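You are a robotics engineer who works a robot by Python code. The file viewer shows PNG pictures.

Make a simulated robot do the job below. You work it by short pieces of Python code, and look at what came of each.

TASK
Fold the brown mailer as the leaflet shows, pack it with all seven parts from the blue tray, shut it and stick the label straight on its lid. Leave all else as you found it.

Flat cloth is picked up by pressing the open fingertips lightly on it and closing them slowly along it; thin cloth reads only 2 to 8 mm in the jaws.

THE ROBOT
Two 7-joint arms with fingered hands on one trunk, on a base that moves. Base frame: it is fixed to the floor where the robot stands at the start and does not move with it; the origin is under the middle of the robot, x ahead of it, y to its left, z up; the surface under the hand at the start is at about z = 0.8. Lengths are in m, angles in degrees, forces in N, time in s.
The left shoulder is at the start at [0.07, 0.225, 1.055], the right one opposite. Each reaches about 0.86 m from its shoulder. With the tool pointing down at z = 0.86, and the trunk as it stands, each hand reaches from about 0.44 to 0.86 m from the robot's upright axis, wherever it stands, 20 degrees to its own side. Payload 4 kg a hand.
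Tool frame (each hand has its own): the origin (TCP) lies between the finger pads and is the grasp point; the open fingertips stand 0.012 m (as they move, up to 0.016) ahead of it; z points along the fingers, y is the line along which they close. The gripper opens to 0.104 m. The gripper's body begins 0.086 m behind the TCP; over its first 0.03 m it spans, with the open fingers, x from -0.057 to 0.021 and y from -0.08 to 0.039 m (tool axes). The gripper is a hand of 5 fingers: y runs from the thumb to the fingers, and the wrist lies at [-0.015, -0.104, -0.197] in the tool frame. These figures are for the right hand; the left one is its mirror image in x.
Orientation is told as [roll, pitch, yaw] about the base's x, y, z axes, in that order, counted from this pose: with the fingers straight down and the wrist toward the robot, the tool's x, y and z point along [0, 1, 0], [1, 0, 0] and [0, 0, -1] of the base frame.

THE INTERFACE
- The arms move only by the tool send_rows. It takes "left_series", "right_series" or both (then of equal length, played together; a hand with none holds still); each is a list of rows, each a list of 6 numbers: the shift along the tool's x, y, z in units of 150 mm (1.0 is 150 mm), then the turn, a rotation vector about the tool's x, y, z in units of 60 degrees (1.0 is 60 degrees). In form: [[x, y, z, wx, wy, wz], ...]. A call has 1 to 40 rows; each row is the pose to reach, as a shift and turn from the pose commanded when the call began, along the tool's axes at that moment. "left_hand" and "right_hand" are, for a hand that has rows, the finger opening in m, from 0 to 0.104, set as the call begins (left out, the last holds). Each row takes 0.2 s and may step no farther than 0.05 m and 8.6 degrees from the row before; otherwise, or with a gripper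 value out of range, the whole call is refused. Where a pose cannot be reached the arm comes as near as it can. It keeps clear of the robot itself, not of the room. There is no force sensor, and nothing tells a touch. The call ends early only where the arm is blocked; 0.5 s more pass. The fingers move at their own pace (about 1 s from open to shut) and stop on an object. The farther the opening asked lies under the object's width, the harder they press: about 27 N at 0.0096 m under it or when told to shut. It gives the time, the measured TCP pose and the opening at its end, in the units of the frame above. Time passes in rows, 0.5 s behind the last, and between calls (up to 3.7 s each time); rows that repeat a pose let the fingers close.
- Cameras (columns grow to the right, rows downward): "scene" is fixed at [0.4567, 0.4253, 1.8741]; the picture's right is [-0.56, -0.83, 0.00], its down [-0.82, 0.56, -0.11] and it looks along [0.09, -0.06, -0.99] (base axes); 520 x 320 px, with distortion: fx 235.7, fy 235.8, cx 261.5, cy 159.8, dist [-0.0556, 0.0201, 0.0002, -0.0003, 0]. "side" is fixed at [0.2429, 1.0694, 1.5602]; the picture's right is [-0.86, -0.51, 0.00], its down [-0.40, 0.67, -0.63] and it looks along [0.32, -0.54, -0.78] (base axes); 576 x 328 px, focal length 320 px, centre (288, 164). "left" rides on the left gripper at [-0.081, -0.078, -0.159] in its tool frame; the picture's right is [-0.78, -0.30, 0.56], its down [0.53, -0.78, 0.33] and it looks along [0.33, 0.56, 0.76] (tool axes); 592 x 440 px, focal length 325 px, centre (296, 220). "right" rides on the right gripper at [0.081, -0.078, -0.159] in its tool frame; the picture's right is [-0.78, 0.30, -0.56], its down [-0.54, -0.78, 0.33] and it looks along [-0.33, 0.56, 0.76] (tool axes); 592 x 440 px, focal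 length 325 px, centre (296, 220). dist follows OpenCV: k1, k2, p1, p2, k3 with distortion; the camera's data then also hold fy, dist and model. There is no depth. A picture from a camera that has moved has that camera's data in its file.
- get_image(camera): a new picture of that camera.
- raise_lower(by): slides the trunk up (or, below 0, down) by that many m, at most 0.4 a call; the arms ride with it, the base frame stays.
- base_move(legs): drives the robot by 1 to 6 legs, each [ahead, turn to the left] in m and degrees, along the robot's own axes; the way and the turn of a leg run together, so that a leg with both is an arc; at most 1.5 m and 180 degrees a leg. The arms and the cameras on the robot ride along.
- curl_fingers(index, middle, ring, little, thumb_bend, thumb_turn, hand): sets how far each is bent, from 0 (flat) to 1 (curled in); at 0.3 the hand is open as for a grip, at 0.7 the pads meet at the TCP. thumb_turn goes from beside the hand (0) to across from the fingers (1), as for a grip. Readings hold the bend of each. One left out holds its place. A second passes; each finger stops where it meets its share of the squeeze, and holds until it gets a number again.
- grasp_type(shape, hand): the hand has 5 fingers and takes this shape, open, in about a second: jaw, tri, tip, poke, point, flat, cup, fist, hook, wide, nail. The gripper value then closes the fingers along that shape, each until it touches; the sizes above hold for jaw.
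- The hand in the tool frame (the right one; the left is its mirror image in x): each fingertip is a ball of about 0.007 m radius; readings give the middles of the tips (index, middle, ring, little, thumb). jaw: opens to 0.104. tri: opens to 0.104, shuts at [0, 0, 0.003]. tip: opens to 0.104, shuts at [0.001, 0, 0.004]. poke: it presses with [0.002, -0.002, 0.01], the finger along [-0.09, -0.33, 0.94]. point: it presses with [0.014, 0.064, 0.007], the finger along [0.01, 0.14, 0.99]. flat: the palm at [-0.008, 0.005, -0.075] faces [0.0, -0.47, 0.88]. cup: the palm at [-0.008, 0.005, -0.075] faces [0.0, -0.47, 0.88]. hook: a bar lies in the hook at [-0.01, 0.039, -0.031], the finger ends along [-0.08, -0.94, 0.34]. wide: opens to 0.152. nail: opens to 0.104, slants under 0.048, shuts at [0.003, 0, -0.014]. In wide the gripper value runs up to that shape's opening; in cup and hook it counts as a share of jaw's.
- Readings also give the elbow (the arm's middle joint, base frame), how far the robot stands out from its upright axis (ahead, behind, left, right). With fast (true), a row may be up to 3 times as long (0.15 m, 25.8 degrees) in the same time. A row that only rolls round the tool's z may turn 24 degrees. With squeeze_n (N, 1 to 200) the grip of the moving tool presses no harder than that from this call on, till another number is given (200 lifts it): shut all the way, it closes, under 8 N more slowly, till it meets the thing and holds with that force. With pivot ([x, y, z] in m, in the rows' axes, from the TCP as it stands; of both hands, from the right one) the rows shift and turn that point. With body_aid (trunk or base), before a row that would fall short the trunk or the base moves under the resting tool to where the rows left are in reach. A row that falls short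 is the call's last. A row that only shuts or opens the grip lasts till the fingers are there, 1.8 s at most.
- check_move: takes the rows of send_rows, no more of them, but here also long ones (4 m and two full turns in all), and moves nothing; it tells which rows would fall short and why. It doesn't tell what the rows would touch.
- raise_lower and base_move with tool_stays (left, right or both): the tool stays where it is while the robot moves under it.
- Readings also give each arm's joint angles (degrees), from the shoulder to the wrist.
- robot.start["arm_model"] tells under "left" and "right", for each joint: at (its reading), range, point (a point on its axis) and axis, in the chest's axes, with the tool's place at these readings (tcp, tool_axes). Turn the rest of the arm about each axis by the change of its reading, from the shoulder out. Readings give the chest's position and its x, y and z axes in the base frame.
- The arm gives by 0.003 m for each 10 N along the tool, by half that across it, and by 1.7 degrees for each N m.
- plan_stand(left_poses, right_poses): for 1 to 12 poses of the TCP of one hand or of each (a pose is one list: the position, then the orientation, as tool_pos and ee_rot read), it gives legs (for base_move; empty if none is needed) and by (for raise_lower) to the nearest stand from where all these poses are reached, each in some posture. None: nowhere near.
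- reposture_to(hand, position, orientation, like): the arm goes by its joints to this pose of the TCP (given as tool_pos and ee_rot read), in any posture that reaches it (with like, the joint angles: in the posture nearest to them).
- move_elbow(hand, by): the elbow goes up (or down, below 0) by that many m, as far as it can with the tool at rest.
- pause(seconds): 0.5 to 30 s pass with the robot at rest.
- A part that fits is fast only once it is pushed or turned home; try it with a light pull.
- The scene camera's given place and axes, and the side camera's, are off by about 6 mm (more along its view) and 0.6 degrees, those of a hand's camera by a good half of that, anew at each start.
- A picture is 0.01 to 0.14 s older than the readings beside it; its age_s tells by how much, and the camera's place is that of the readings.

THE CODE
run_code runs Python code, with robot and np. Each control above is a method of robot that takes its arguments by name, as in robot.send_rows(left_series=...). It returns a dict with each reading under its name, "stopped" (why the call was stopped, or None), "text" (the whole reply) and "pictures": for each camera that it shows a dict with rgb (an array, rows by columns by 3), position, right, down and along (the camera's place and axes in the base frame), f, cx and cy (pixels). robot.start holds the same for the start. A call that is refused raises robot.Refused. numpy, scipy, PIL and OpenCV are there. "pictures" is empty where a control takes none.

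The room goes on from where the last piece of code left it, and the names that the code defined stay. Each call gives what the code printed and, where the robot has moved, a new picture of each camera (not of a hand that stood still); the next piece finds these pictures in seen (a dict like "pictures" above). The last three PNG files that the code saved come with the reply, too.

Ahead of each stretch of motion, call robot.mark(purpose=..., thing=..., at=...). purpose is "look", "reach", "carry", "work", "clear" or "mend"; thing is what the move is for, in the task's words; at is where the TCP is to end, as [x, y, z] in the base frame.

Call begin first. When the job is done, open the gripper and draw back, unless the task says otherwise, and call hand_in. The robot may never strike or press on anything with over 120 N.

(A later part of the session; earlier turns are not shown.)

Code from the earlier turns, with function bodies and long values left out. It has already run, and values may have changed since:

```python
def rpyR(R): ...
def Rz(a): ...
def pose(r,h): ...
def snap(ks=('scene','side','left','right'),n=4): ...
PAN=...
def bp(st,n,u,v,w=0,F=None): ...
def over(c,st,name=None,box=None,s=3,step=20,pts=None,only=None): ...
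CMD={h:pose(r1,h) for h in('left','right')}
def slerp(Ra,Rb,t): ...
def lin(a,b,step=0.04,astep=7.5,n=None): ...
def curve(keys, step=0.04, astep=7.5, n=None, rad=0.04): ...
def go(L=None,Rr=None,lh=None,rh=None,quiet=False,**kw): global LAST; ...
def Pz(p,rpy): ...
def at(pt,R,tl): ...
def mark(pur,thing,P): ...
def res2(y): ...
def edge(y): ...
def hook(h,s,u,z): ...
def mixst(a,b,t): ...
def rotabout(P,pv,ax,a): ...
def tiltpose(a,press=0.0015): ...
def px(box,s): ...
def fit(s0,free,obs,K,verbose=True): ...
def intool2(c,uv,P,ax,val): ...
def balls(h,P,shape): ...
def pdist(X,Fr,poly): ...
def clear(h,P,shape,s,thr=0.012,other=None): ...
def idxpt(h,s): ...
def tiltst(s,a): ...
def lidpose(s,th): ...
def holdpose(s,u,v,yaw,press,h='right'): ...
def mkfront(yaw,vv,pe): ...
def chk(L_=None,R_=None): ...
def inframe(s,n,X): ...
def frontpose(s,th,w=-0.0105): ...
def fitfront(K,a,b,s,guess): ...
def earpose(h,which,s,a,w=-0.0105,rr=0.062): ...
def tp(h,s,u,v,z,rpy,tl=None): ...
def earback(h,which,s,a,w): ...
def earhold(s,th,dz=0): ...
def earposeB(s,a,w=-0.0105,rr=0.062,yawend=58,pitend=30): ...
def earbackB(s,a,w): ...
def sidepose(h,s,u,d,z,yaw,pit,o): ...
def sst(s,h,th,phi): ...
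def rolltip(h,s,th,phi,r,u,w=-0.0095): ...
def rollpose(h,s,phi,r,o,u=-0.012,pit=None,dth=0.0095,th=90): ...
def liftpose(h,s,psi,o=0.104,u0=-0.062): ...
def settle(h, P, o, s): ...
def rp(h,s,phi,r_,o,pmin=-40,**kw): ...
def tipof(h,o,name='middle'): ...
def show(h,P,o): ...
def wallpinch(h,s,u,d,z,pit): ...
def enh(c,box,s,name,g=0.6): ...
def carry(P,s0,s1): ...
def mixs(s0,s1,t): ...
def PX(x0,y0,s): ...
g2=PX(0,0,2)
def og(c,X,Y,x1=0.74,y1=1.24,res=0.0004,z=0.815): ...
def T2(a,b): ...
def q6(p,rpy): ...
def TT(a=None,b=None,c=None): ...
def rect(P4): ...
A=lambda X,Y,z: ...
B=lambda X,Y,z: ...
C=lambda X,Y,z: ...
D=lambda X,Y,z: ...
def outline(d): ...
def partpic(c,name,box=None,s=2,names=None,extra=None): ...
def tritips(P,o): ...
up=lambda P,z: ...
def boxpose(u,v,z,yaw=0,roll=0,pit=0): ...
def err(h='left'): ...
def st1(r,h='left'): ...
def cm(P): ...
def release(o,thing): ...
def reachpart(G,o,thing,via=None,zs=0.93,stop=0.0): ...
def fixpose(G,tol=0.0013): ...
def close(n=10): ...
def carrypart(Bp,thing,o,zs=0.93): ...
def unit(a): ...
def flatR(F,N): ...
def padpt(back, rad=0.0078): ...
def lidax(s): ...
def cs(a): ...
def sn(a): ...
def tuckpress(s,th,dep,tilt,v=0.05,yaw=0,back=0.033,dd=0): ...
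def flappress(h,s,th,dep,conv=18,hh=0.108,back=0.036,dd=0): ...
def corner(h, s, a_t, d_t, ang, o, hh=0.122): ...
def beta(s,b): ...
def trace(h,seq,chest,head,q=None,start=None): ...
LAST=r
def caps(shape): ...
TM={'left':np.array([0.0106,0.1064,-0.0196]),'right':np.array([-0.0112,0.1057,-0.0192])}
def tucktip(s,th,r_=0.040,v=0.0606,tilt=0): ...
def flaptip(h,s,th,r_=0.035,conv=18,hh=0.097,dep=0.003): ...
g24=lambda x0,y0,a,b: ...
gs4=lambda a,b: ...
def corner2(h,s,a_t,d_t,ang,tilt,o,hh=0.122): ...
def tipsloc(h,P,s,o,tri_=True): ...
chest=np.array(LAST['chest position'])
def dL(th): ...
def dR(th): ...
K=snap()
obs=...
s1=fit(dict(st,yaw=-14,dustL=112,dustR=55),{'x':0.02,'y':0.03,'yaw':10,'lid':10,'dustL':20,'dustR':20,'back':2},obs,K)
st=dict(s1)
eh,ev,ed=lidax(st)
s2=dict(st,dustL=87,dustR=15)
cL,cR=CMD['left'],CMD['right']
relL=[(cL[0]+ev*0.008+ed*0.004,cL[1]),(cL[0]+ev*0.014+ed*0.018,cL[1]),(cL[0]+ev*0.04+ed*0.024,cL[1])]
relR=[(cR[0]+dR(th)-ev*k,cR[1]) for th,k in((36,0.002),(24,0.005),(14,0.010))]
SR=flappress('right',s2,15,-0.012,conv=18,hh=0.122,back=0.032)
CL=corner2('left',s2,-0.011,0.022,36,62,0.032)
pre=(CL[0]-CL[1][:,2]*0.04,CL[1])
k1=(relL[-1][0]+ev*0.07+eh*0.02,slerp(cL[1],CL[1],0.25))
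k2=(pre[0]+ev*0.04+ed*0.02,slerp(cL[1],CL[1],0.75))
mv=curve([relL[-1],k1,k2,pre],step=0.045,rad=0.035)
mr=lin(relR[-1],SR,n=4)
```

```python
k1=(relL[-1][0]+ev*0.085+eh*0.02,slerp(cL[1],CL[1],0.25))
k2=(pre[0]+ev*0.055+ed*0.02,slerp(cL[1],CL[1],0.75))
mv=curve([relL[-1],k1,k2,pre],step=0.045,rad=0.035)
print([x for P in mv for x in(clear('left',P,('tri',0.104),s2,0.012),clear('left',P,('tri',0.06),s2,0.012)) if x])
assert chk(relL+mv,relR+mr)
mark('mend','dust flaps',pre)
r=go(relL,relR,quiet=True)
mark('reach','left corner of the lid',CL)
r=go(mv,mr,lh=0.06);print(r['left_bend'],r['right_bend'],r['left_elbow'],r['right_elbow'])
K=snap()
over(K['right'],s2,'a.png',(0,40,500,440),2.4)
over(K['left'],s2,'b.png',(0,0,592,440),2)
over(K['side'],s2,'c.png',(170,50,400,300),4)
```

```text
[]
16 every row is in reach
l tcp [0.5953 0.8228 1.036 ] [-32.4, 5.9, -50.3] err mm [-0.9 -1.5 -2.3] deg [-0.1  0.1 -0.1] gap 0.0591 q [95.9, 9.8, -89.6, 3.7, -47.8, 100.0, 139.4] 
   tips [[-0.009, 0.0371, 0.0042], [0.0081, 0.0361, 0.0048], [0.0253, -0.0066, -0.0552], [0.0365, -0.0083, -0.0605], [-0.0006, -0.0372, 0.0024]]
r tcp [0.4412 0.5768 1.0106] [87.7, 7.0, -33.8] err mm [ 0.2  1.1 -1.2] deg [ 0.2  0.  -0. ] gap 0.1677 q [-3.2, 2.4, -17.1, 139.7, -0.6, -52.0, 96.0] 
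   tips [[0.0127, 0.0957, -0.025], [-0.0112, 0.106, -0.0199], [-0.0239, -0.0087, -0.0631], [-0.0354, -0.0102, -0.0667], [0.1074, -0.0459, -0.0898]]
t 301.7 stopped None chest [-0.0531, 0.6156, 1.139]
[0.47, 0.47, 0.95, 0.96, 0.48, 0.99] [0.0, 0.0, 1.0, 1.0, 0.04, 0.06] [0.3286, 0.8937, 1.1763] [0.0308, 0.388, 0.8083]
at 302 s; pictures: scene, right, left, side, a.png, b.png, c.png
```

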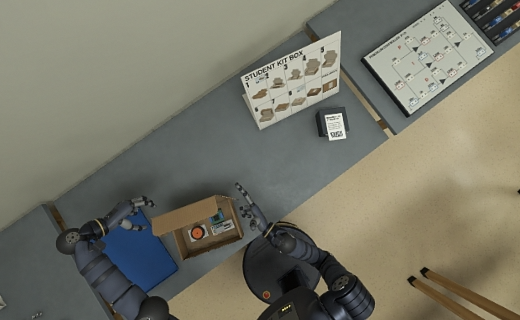

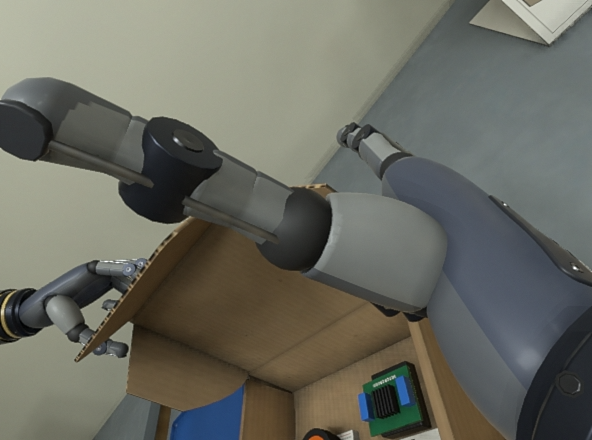

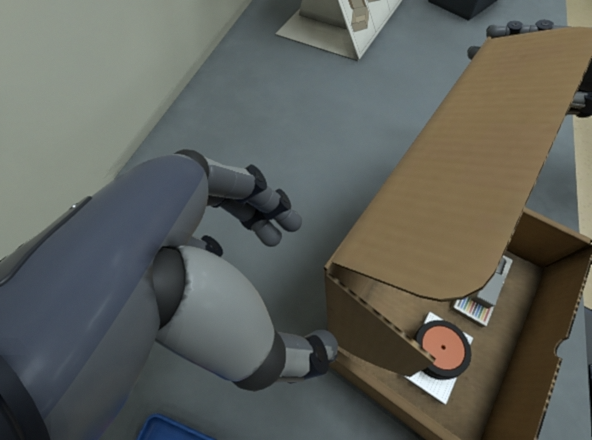

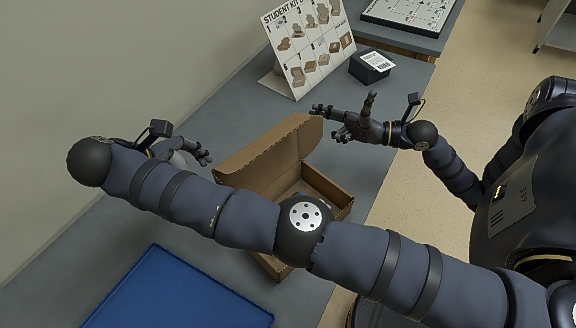

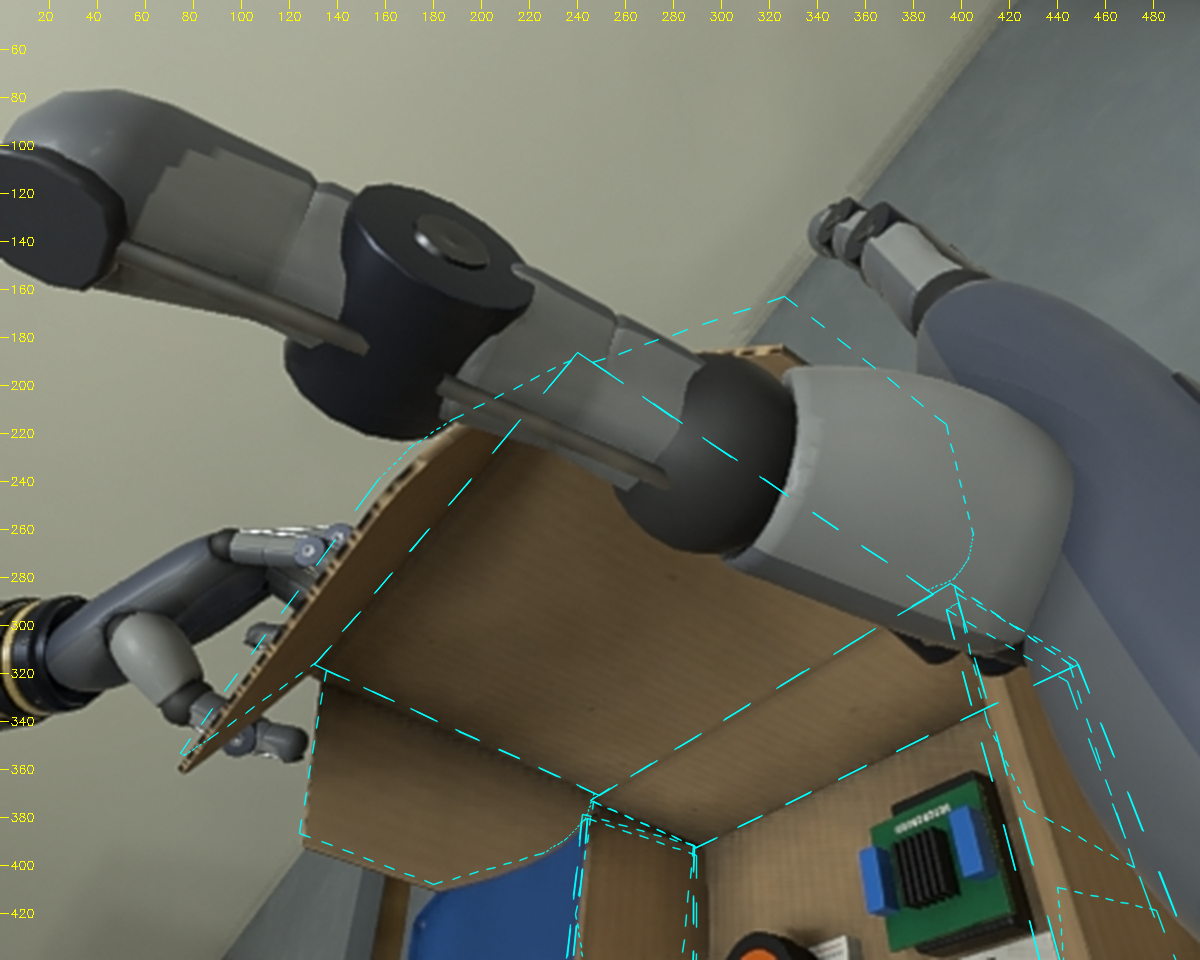

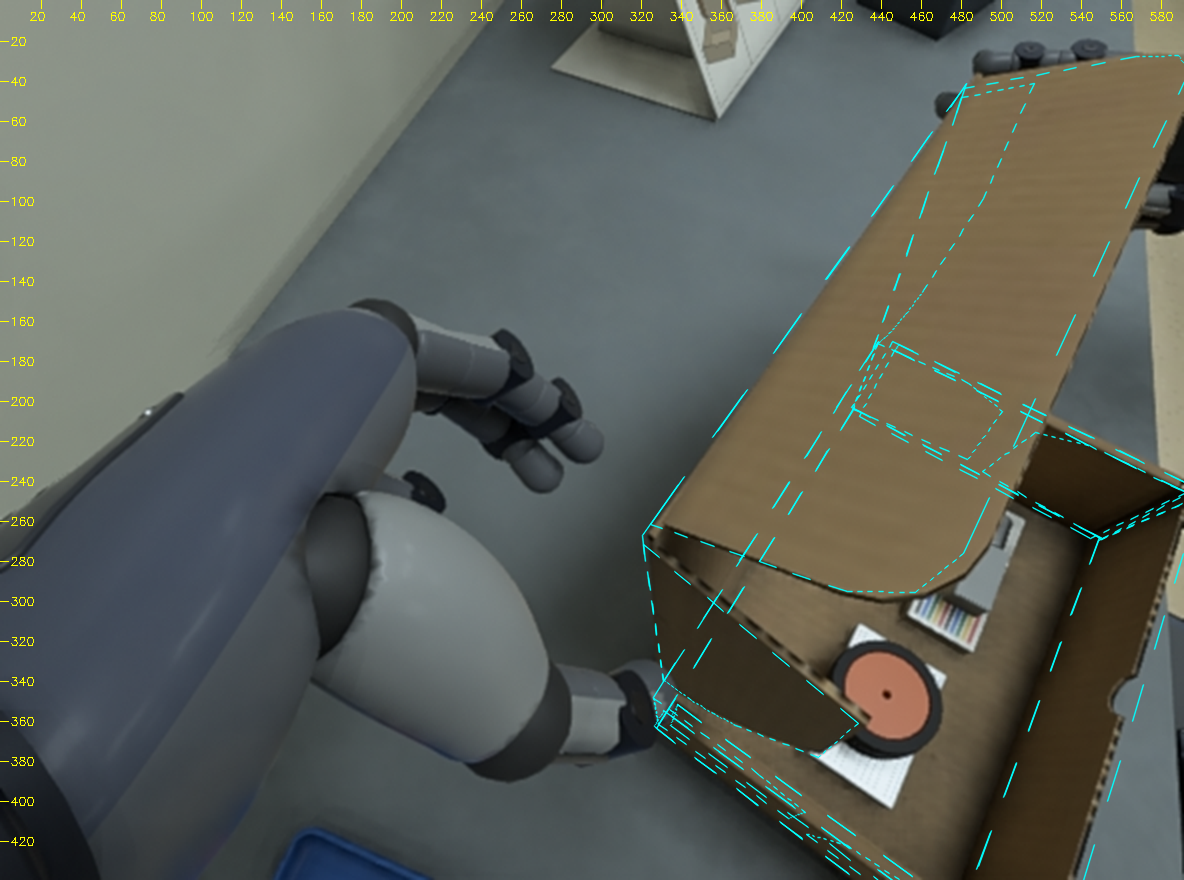

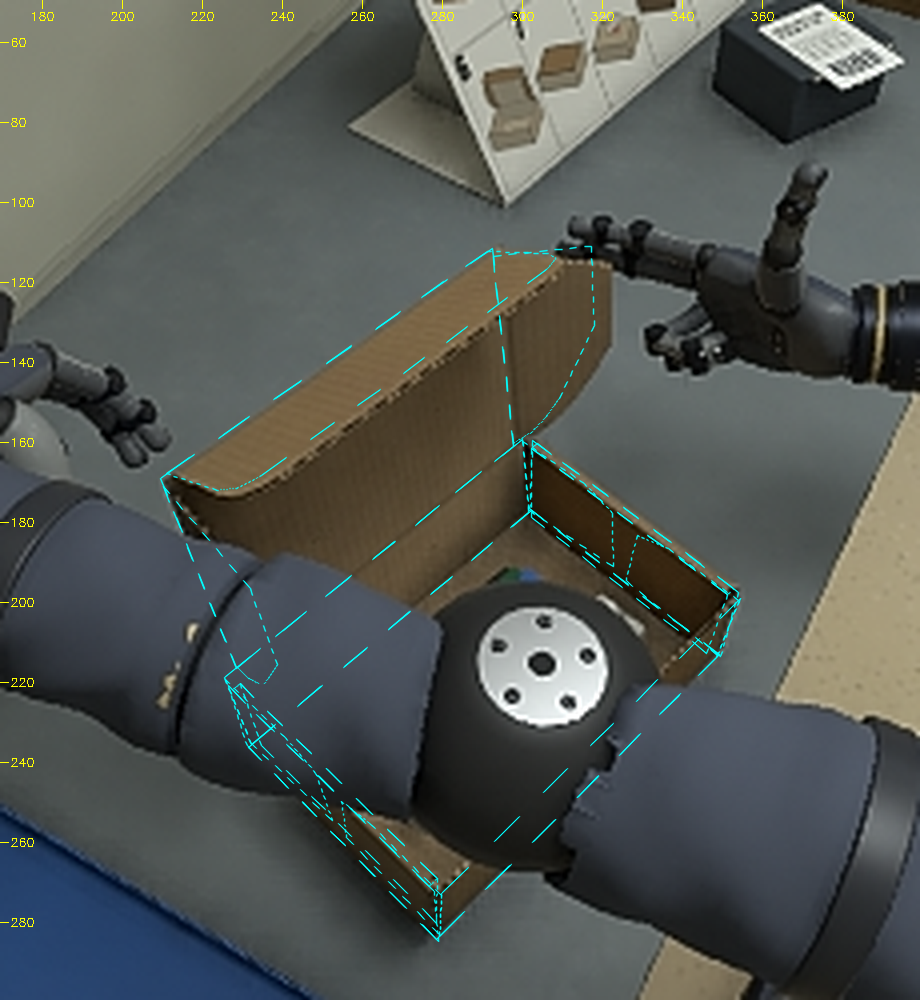

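```python
K12=K
obs=[('side','front',-0.164,-0.13,gs4(735,600)),('side','base',-0.0865,0.1325,gs4(437,935)),('side','lid',0.331,0.121,gs4(166,482)),('side','dustR',0.301,-0.19,gs4(610,265)),('side','dustR',0.236,-0.19,gs4(611,344)),('side','lid',0.331,-0.121,gs4(499,248)),
     ('right','lid',0.331,0.121,g24(0,40,316,675)),('right','dustL',0.301,0.19,g24(0,40,303,848)),('right','dustR',0.301,-0.19,g24(0,40,782,351)),('right','base',0.0865,0.1265,g24(0,40,694,848)),('right','lid',0.163,0.121,g24(0,40,596,797)),('right','tuck',0.399,0.111,g24(0,40,183,770)),
     ('left','dustL',0.301,0.19,g2(870,716)),('left','lid',0.331,0.121,g2(652,536)),('left','lid',0.331,-0.121,g2(978,80)),('left','tuck',0.399,0.111,g2(935,596))]
s1=fit(dict(s2,lid=1,dustR=30,tuck=68),{'x':0.005,'y':0.005,'yaw':2,'lid':5,'dustL':10,'dustR':15,'back':1.5,'tuck':5},obs,K)
over(K['right'],s1,'a.png',(0,40,500,440),2.4)
over(K['left'],s1,'b.png',(0,0,592,440),2)
```

```text
{'x': 0.4425, 'y': 0.723, 'yaw': -14.2, 'lid': 0.5, 'dustL': 89.0, 'dustR': 30.3, 'back': 83.5, 'tuck': 66.2} res [2.3 0.7 1.1 0.5 0.5 0.4 1.5 2.1 2.5 1.8 1.2 1.2 0.7 0.7 0.9 0.8]
at 302 s; pictures: a.png, b.png
```

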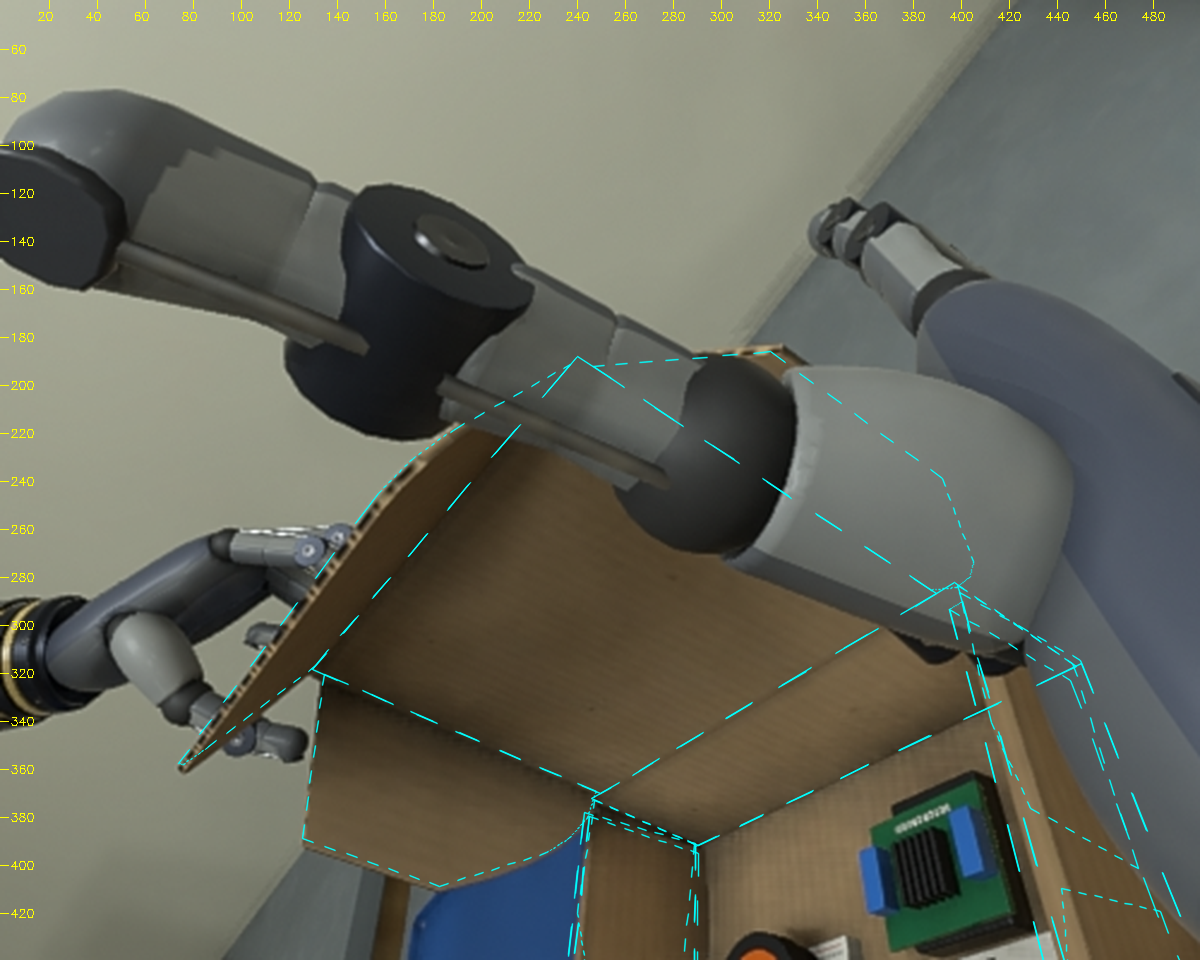

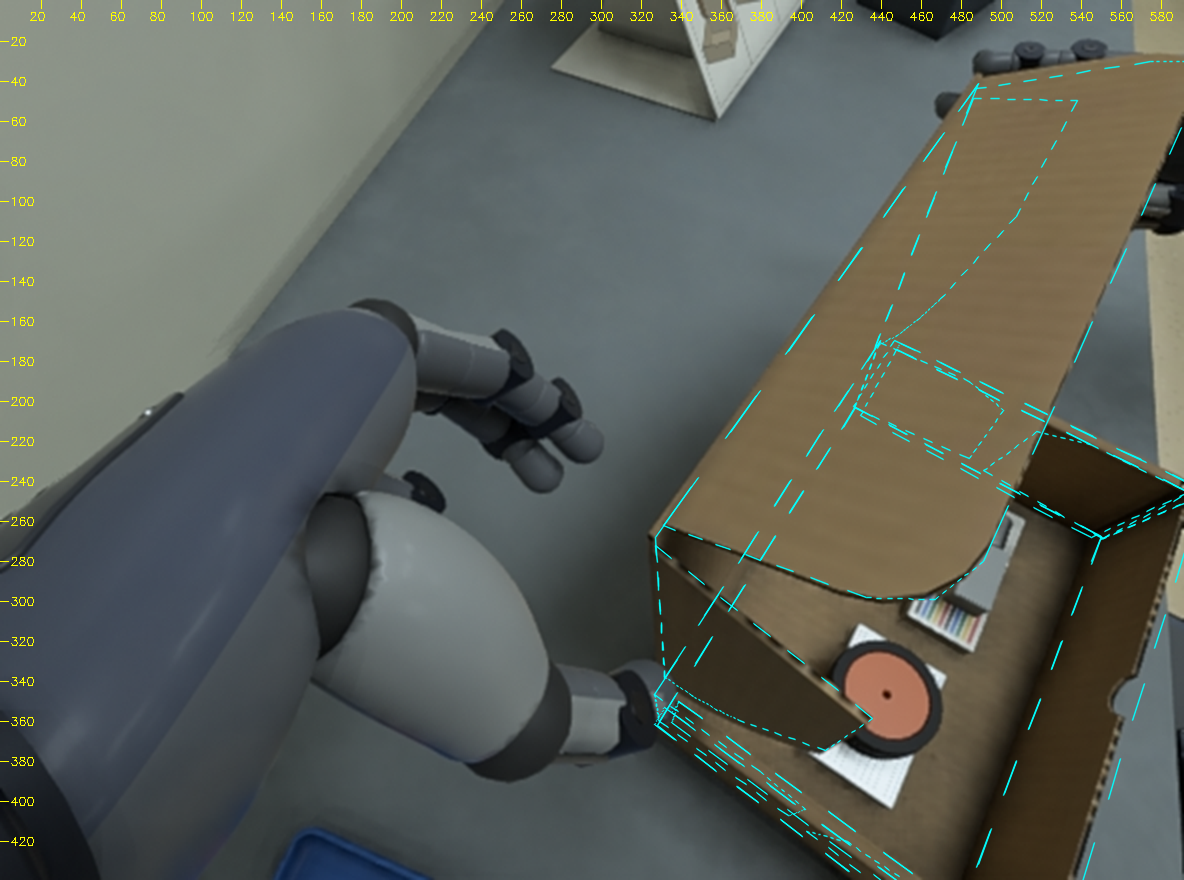

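```python
st=dict(s1);eh,ev,ed=lidax(st)
CL=corner2('left',st,-0.012,0.021,36,62,0.031)
print(tipsloc('left',CL,st,0.031),clear('left',CL,('tri',0.031),st,0.012))
def pokeR(s,th,conv,dep,r_=0.041,hh=0.115,pit=0):
    p=bp(dict(s,dustR=th),'dustR',0.163+hh,-(0.121+r_),-0.0110)
    B=Rz(s['yaw']);p=p+B[:,1]*dep
    F=B@np.array([cs(conv)*cs(pit),sn(conv)*cs(pit),-sn(pit)]);N=B@np.array([-sn(conv),cs(conv),0])
    return at(p,flatR(F,N),TM['right'])
ap=[flappress('right',st,30,-0.003,conv=18,hh=0.124,back=0.029)]
fold=[flappress('right',st,th,dep,conv=cv,hh=0.125,back=0.029) for th,dep,cv in((41,0.002,20),(53,0.004,24),(64,0.005,28))]
fold+=[pokeR(st,th,cv,dep,pit=pt) for th,cv,dep,pt in((73,35,0.006,-3),(81,42,0.006,-1),(88,49,0.007,1),(94,56,0.007,3),(99,63,0.007,5))]
for P,th in zip(ap+fold,(30,41,53,64,73,81,88,94,99)): print(P[0].round(4),rpyR(P[1]).round(0),clear('right',P,'two',dict(st,dustR=th),0.012))
al=lin(CMD['left'],CL,n=3);ar=lin(CMD['right'],ap[0],n=3)
print(chk(al+[CL]*len(fold),ar+fold))
```

```text
[[0.0216, -0.0108, 0.1252], [0.0086, -0.0203, 0.1166], [-0.012, 0.021, 0.122]] index-lid- 3, middle-lid- 12, thumb-dustL- 0
[0.4229 0.5938 1.0145] [ 88.   6. -34.] index-dustR- 3, middle-dustR- 0
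[0.4134 0.6064 1.0168] [ 88.   6. -32.] index-dustR- -2, middle-dustR- -3
[0.4023 0.6167 1.0182] [ 89.   6. -28.] index-dustR- -3, middle-dustR- -5
[0.394  0.6259 1.0193] [ 89.   6. -24.] index-dustR- -4, middle-dustR- -8
[0.3821 0.621  1.0066] [ 92.  -2. -17.] index-dustR- -2, middle-dustR- -8
[0.3757 0.6148 1.0094] [ 91.  -1. -10.] index-dustR- 0, middle-dustR- -8
[0.372  0.6086 1.0121] [89.  1. -3.] index-dustR- 1, middle-dustR- -8
[0.3702 0.6004 1.0147] [88.  2.  4.] index-dustR- 2, middle-dustR- -8
[0.3702 0.5915 1.0172] [87.  4. 11.] index-dustR- 3, middle-dustR- -7
11 every row is in reach
True
at 302 s; pictures: scene, side
```

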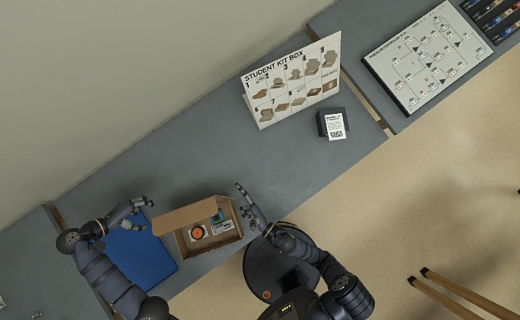

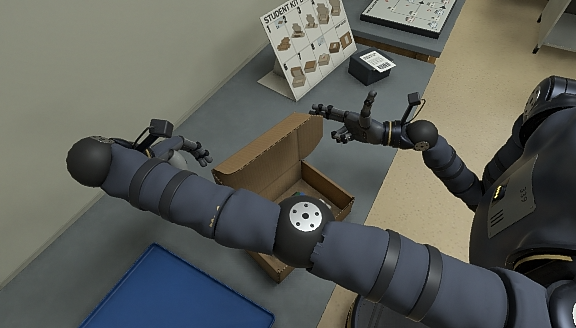

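```python
fold=fold[:3]+[pokeR(st,th,cv,dep,pit=pt,hh=0.113) for th,cv,dep,pt in((73,35,0.006,6),(81,42,0.006,6),(88,49,0.007,7),(94,56,0.007,7),(99,63,0.007,8))]
for P in fold: print(P[0].round(4),rpyR(P[1]).round(0))
assert chk(al+[CL]*len(fold),ar+fold)
mark('reach','left corner of the lid',CL)
r=go(al,ar,lh=0.031);
K=snap(('left','side'),2);over(K['left'],st,'b.png',(0,0,592,440),2)
```

```text
[0.4134 0.6064 1.0168] [ 88.   6. -32.]
[0.4023 0.6167 1.0182] [ 89.   6. -28.]
[0.394  0.6259 1.0193] [ 89.   6. -24.]
[0.3838 0.6218 1.0158] [ 86.   5. -17.]
[0.3771 0.6157 1.0161] [ 86.   5. -10.]
[0.3732 0.6096 1.0175] [86.  6. -3.]
[0.3709 0.6013 1.0177] [86.  6.  4.]
[0.3707 0.5923 1.0189] [85.  6. 11.]
11 every row is in reach
l tcp [0.5751 0.8137 1.0028] [-31.8, 4.8, -50.5] err mm [-0.7  0.3 -2.1] deg [-0.2  0.1 -0.1] gap 0.0315 q [94.0, 27.4, -93.1, 40.7, -44.2, 83.1, 149.9] 
   tips [[-0.0076, 0.0212, 0.0039], [0.0085, 0.0202, 0.0028], [0.0254, -0.0067, -0.0557], [0.0362, -0.008, -0.0631], [0.0005, -0.0211, 0.002]]
r tcp [0.4204 0.5929 1.0152] [88.2, 5.8, -33.8] err mm [-2.5 -0.9  0.7] deg [ 0.3 -0.1  0.1] gap 0.1677 q [-4.9, 3.9, -22.8, 141.7, -8.2, -51.1, 100.9] 
   tips [[0.0127, 0.0957, -0.025], [-0.0112, 0.106, -0.0199], [-0.0239, -0.0087, -0.0631], [-0.0354, -0.0102, -0.0667], [0.1074, -0.0459, -0.0898]]
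t 302.8 stopped None chest [-0.0533, 0.6159, 1.1392]
at 303 s; pictures: scene, right, left, side, b.png
```

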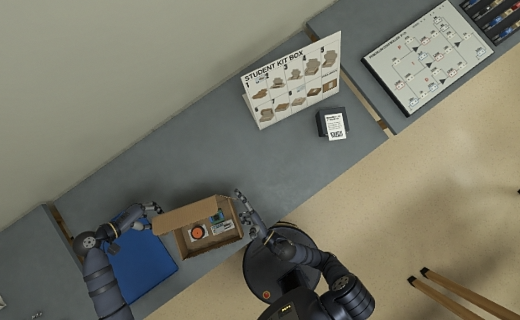

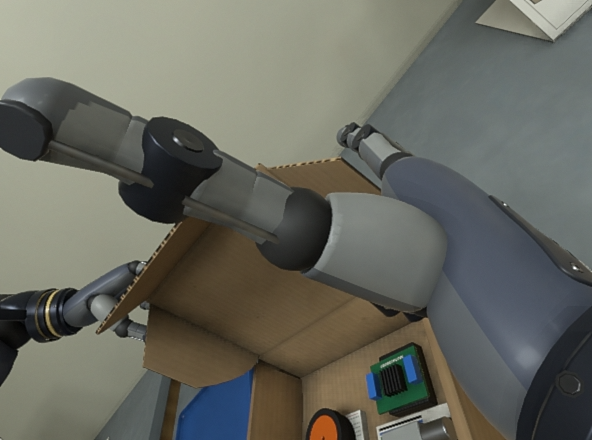

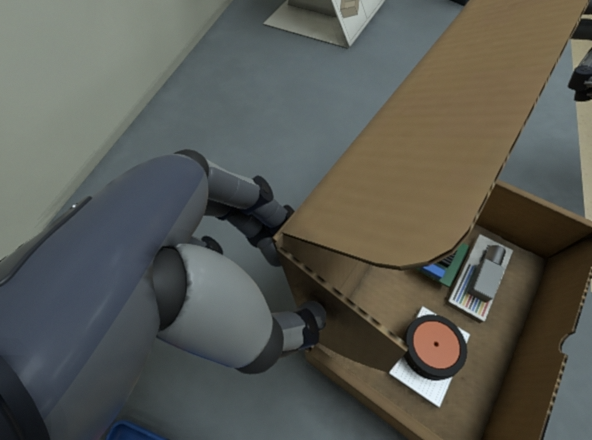

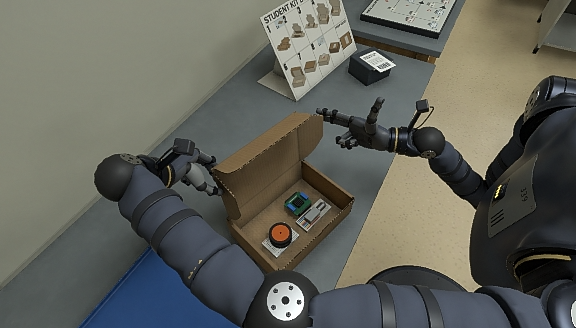

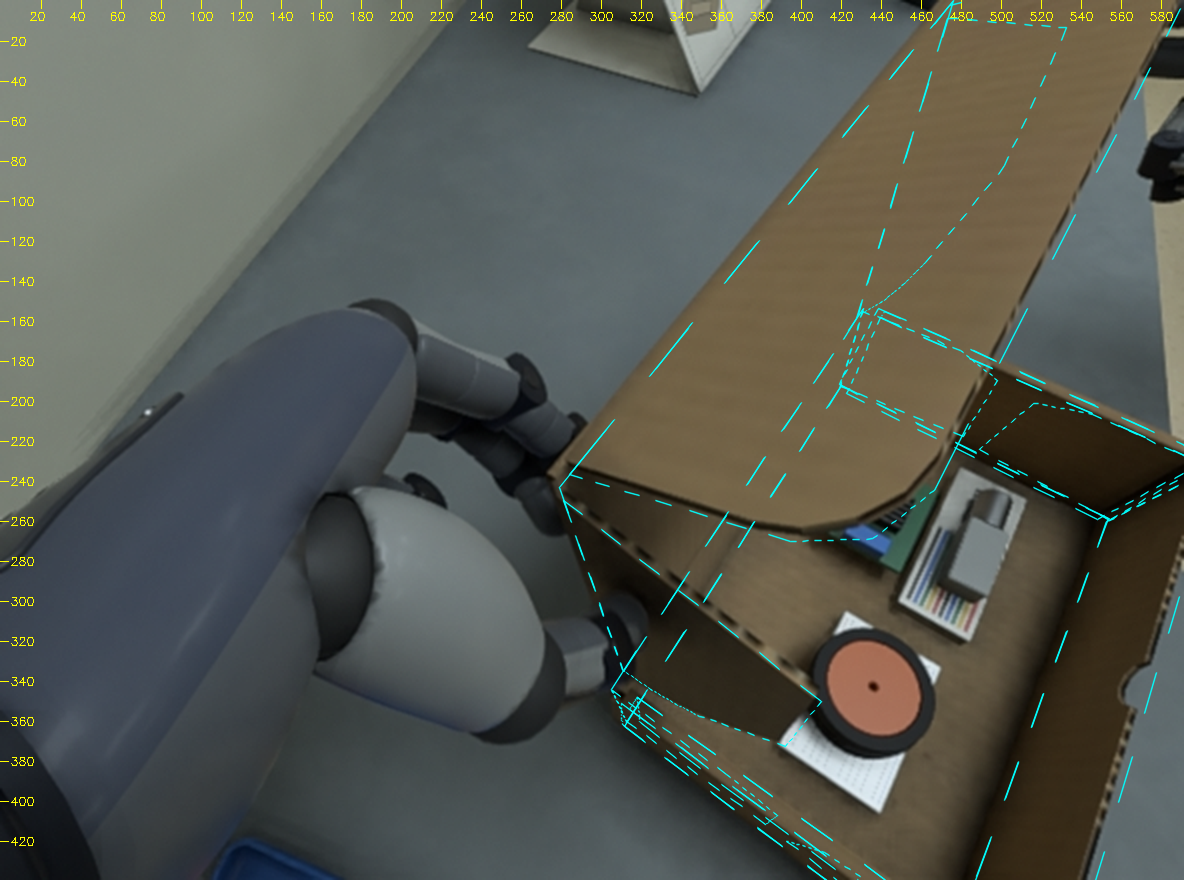

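```python
mark('work','right dust flap',fold[-1])
r=go(None,fold);print(r['right_elbow'])
K=snap()
sx=dict(st,dustR=99,dustL=95)
over(K['right'],sx,'a.png',(0,0,592,440),2)
over(K['left'],sx,'b.png',(0,0,592,440),2)
over(K['side'],sx,'c.png',(170,50,400,300),4)
```

```text
l tcp [0.5749 0.8124 1.0038] [-31.7, 4.7, -50.7] err mm [-0.9 -1.  -1.1] deg [-0.2 -0.  -0.3] gap 0.0304 q [94.2, 27.4, -93.1, 40.7, -44.1, 83.3, 149.9] 
   tips [[-0.0089, 0.0223, 0.0037], [0.0087, 0.0215, 0.0041], [0.0254, -0.0067, -0.0557], [0.0373, -0.0078, -0.0617], [-0.0005, -0.024, 0.0035]]
r tcp [0.3707 0.5887 1.0207] [85.1, 6.4, 10.3] err mm [ 0.  -3.6  1.8] deg [-0.   0.1 -0.6] gap 0.168 q [21.2, 56.5, -34.0, 132.4, 76.6, -22.8, 76.8] 
   tips [[0.0113, 0.0959, -0.0245], [-0.0108, 0.1048, -0.0181], [-0.0239, -0.0087, -0.0631], [-0.0354, -0.0102, -0.0667], [0.1074, -0.0459, -0.0898]]
t 305.0 stopped None chest [-0.0532, 0.6143, 1.1392]
[0.1271, 0.13, 0.966]
at 305 s; pictures: scene, right, side, a.png, b.png, c.png
```

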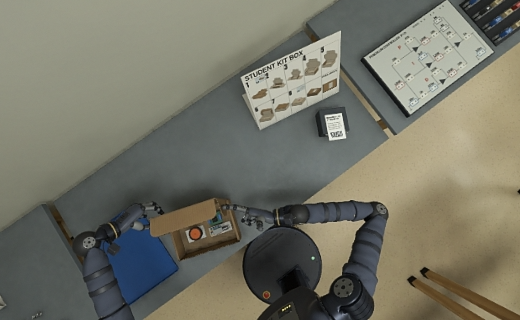

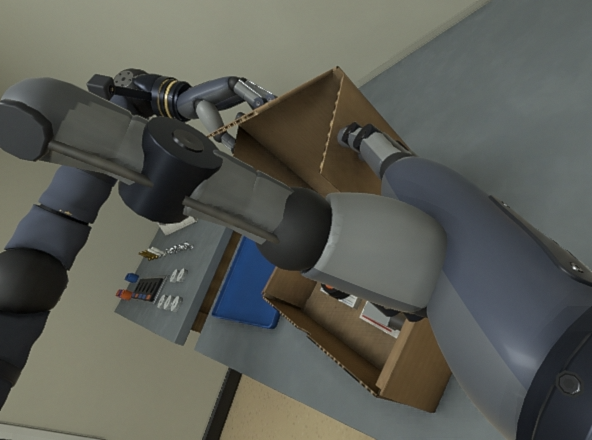

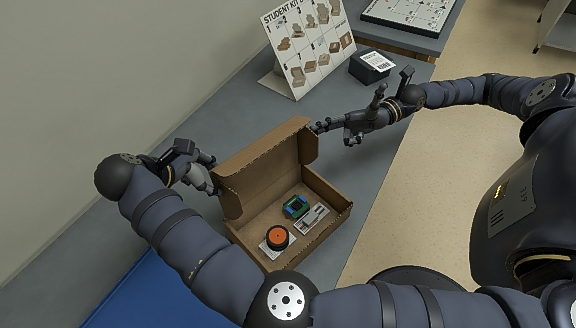

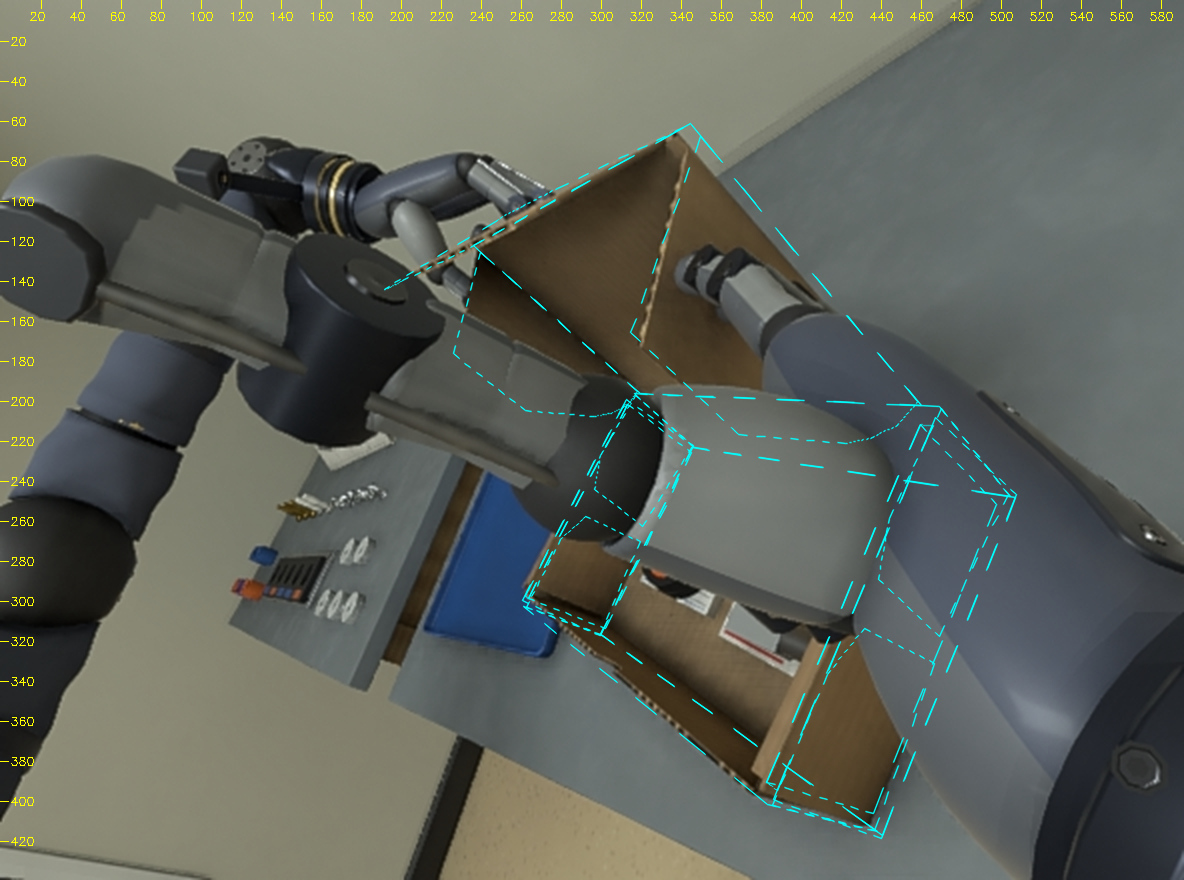

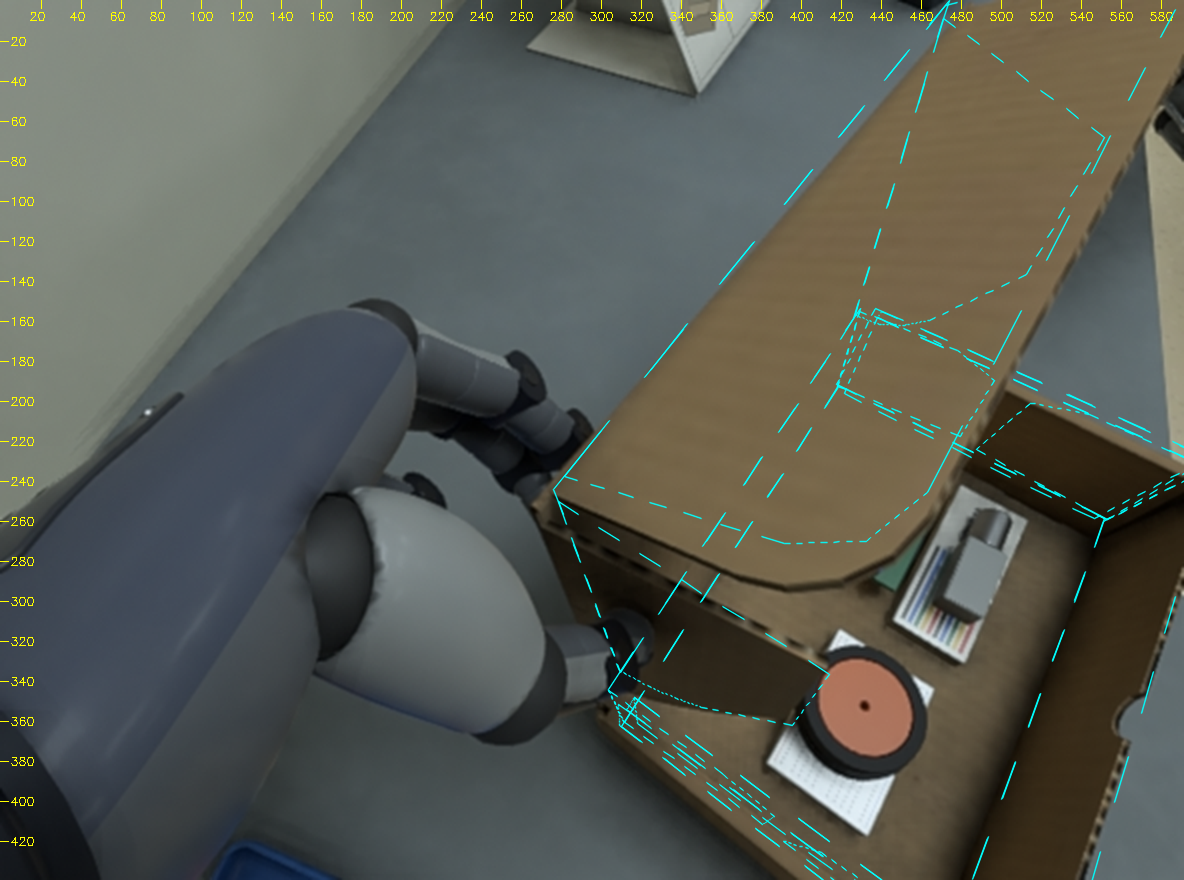

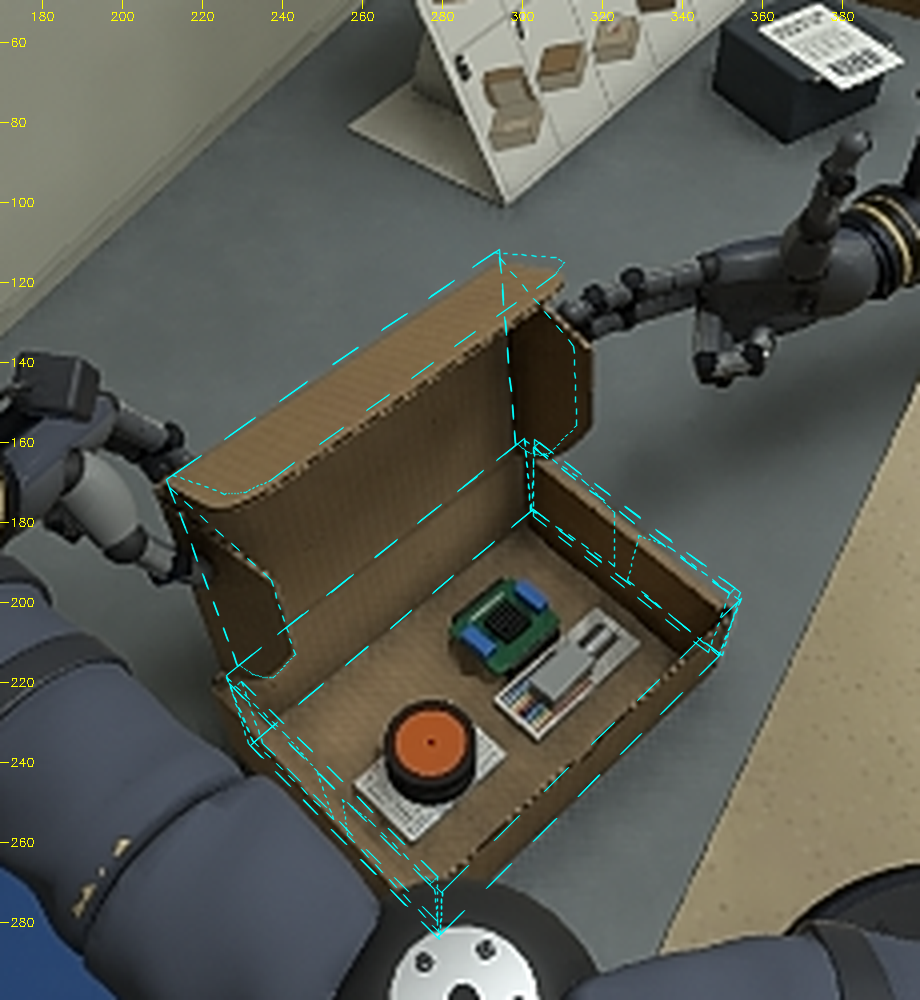

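```python
K13=K
obs=[('side','front',-0.164,-0.13,gs4(731,612)),('side','lid',0.331,0.121,gs4(160,492)),('side','dustR',0.301,-0.19,gs4(590,346)),('side','dustR',0.236,-0.19,gs4(590,424)),('side','lid',0.331,-0.121,gs4(498,259)),('side','dustL',0.301,0.19,gs4(272,578)),('side','dustL',0.236,0.19,gs4(294,652)),
     ('right','lid',0.331,-0.121,g2(676,136)),('right','dustR',0.301,-0.19,g2(641,347)),('right','front',-0.164,-0.13,g2(758,792)),('right','front',-0.164,0.13,g2(525,590)),('right','base',-0.0865,-0.1325,g2(866,824)),
     ('left','dustL',0.301,0.19,g2(828,662)),('left','lid',0.331,0.121,g2(537,509)),('left','tuck',0.399,0.111,g2(850,580))]
s1=fit(dict(st,y=st['y']+0.008,dustR=88,dustL=103),{'x':0.005,'y':0.008,'yaw':2,'lid':5,'dustL':10,'dustR':15,'back':1.5,'tuck':3,'front':2},obs,K)
over(K['right'],s1,'a.png',(0,0,592,440),2)
over(K['left'],s1,'b.png',(0,0,592,440),2)
over(K['side'],s1,'c.png',(170,50,400,300),4)
for h,n in(('left','dustL'),('right','dustR')):
    P=pose(LAST,h);T=np.array(LAST[h+'_fingertips'])@P[1].T+P[0]
    print(h,[(inframe(s1,n,T[i]).tolist(),inframe(s1,'lid',T[i]).tolist()) for i in((0,4) if h=='left' else (0,1))])
```

```text
{'x': 0.4459, 'y': 0.7304, 'yaw': -15.3, 'lid': 1.9, 'dustL': 102.8, 'dustR': 86.0, 'back': 83.5, 'tuck': 65.4, 'front': 87.3} res [1.7 2.6 0.4 0.6 0.5 0.4 0.8 1.1 0.6 1.9 1.8 0.6 0.7 0.5 0.6]
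left [([0.2867, 0.1172, 0.0302], [0.2867, 0.0924, -0.0104]), ([0.2836, 0.1426, -0.0093], [0.2836, 0.1253, 0.0231])]
right [([0.3022, -0.1663, -0.0117], [0.3022, -0.1358, 0.0444]), ([0.2791, -0.1602, -0.0053], [0.2791, -0.1291, 0.0387])]
at 305 s; pictures: a.png, b.png, c.png
```

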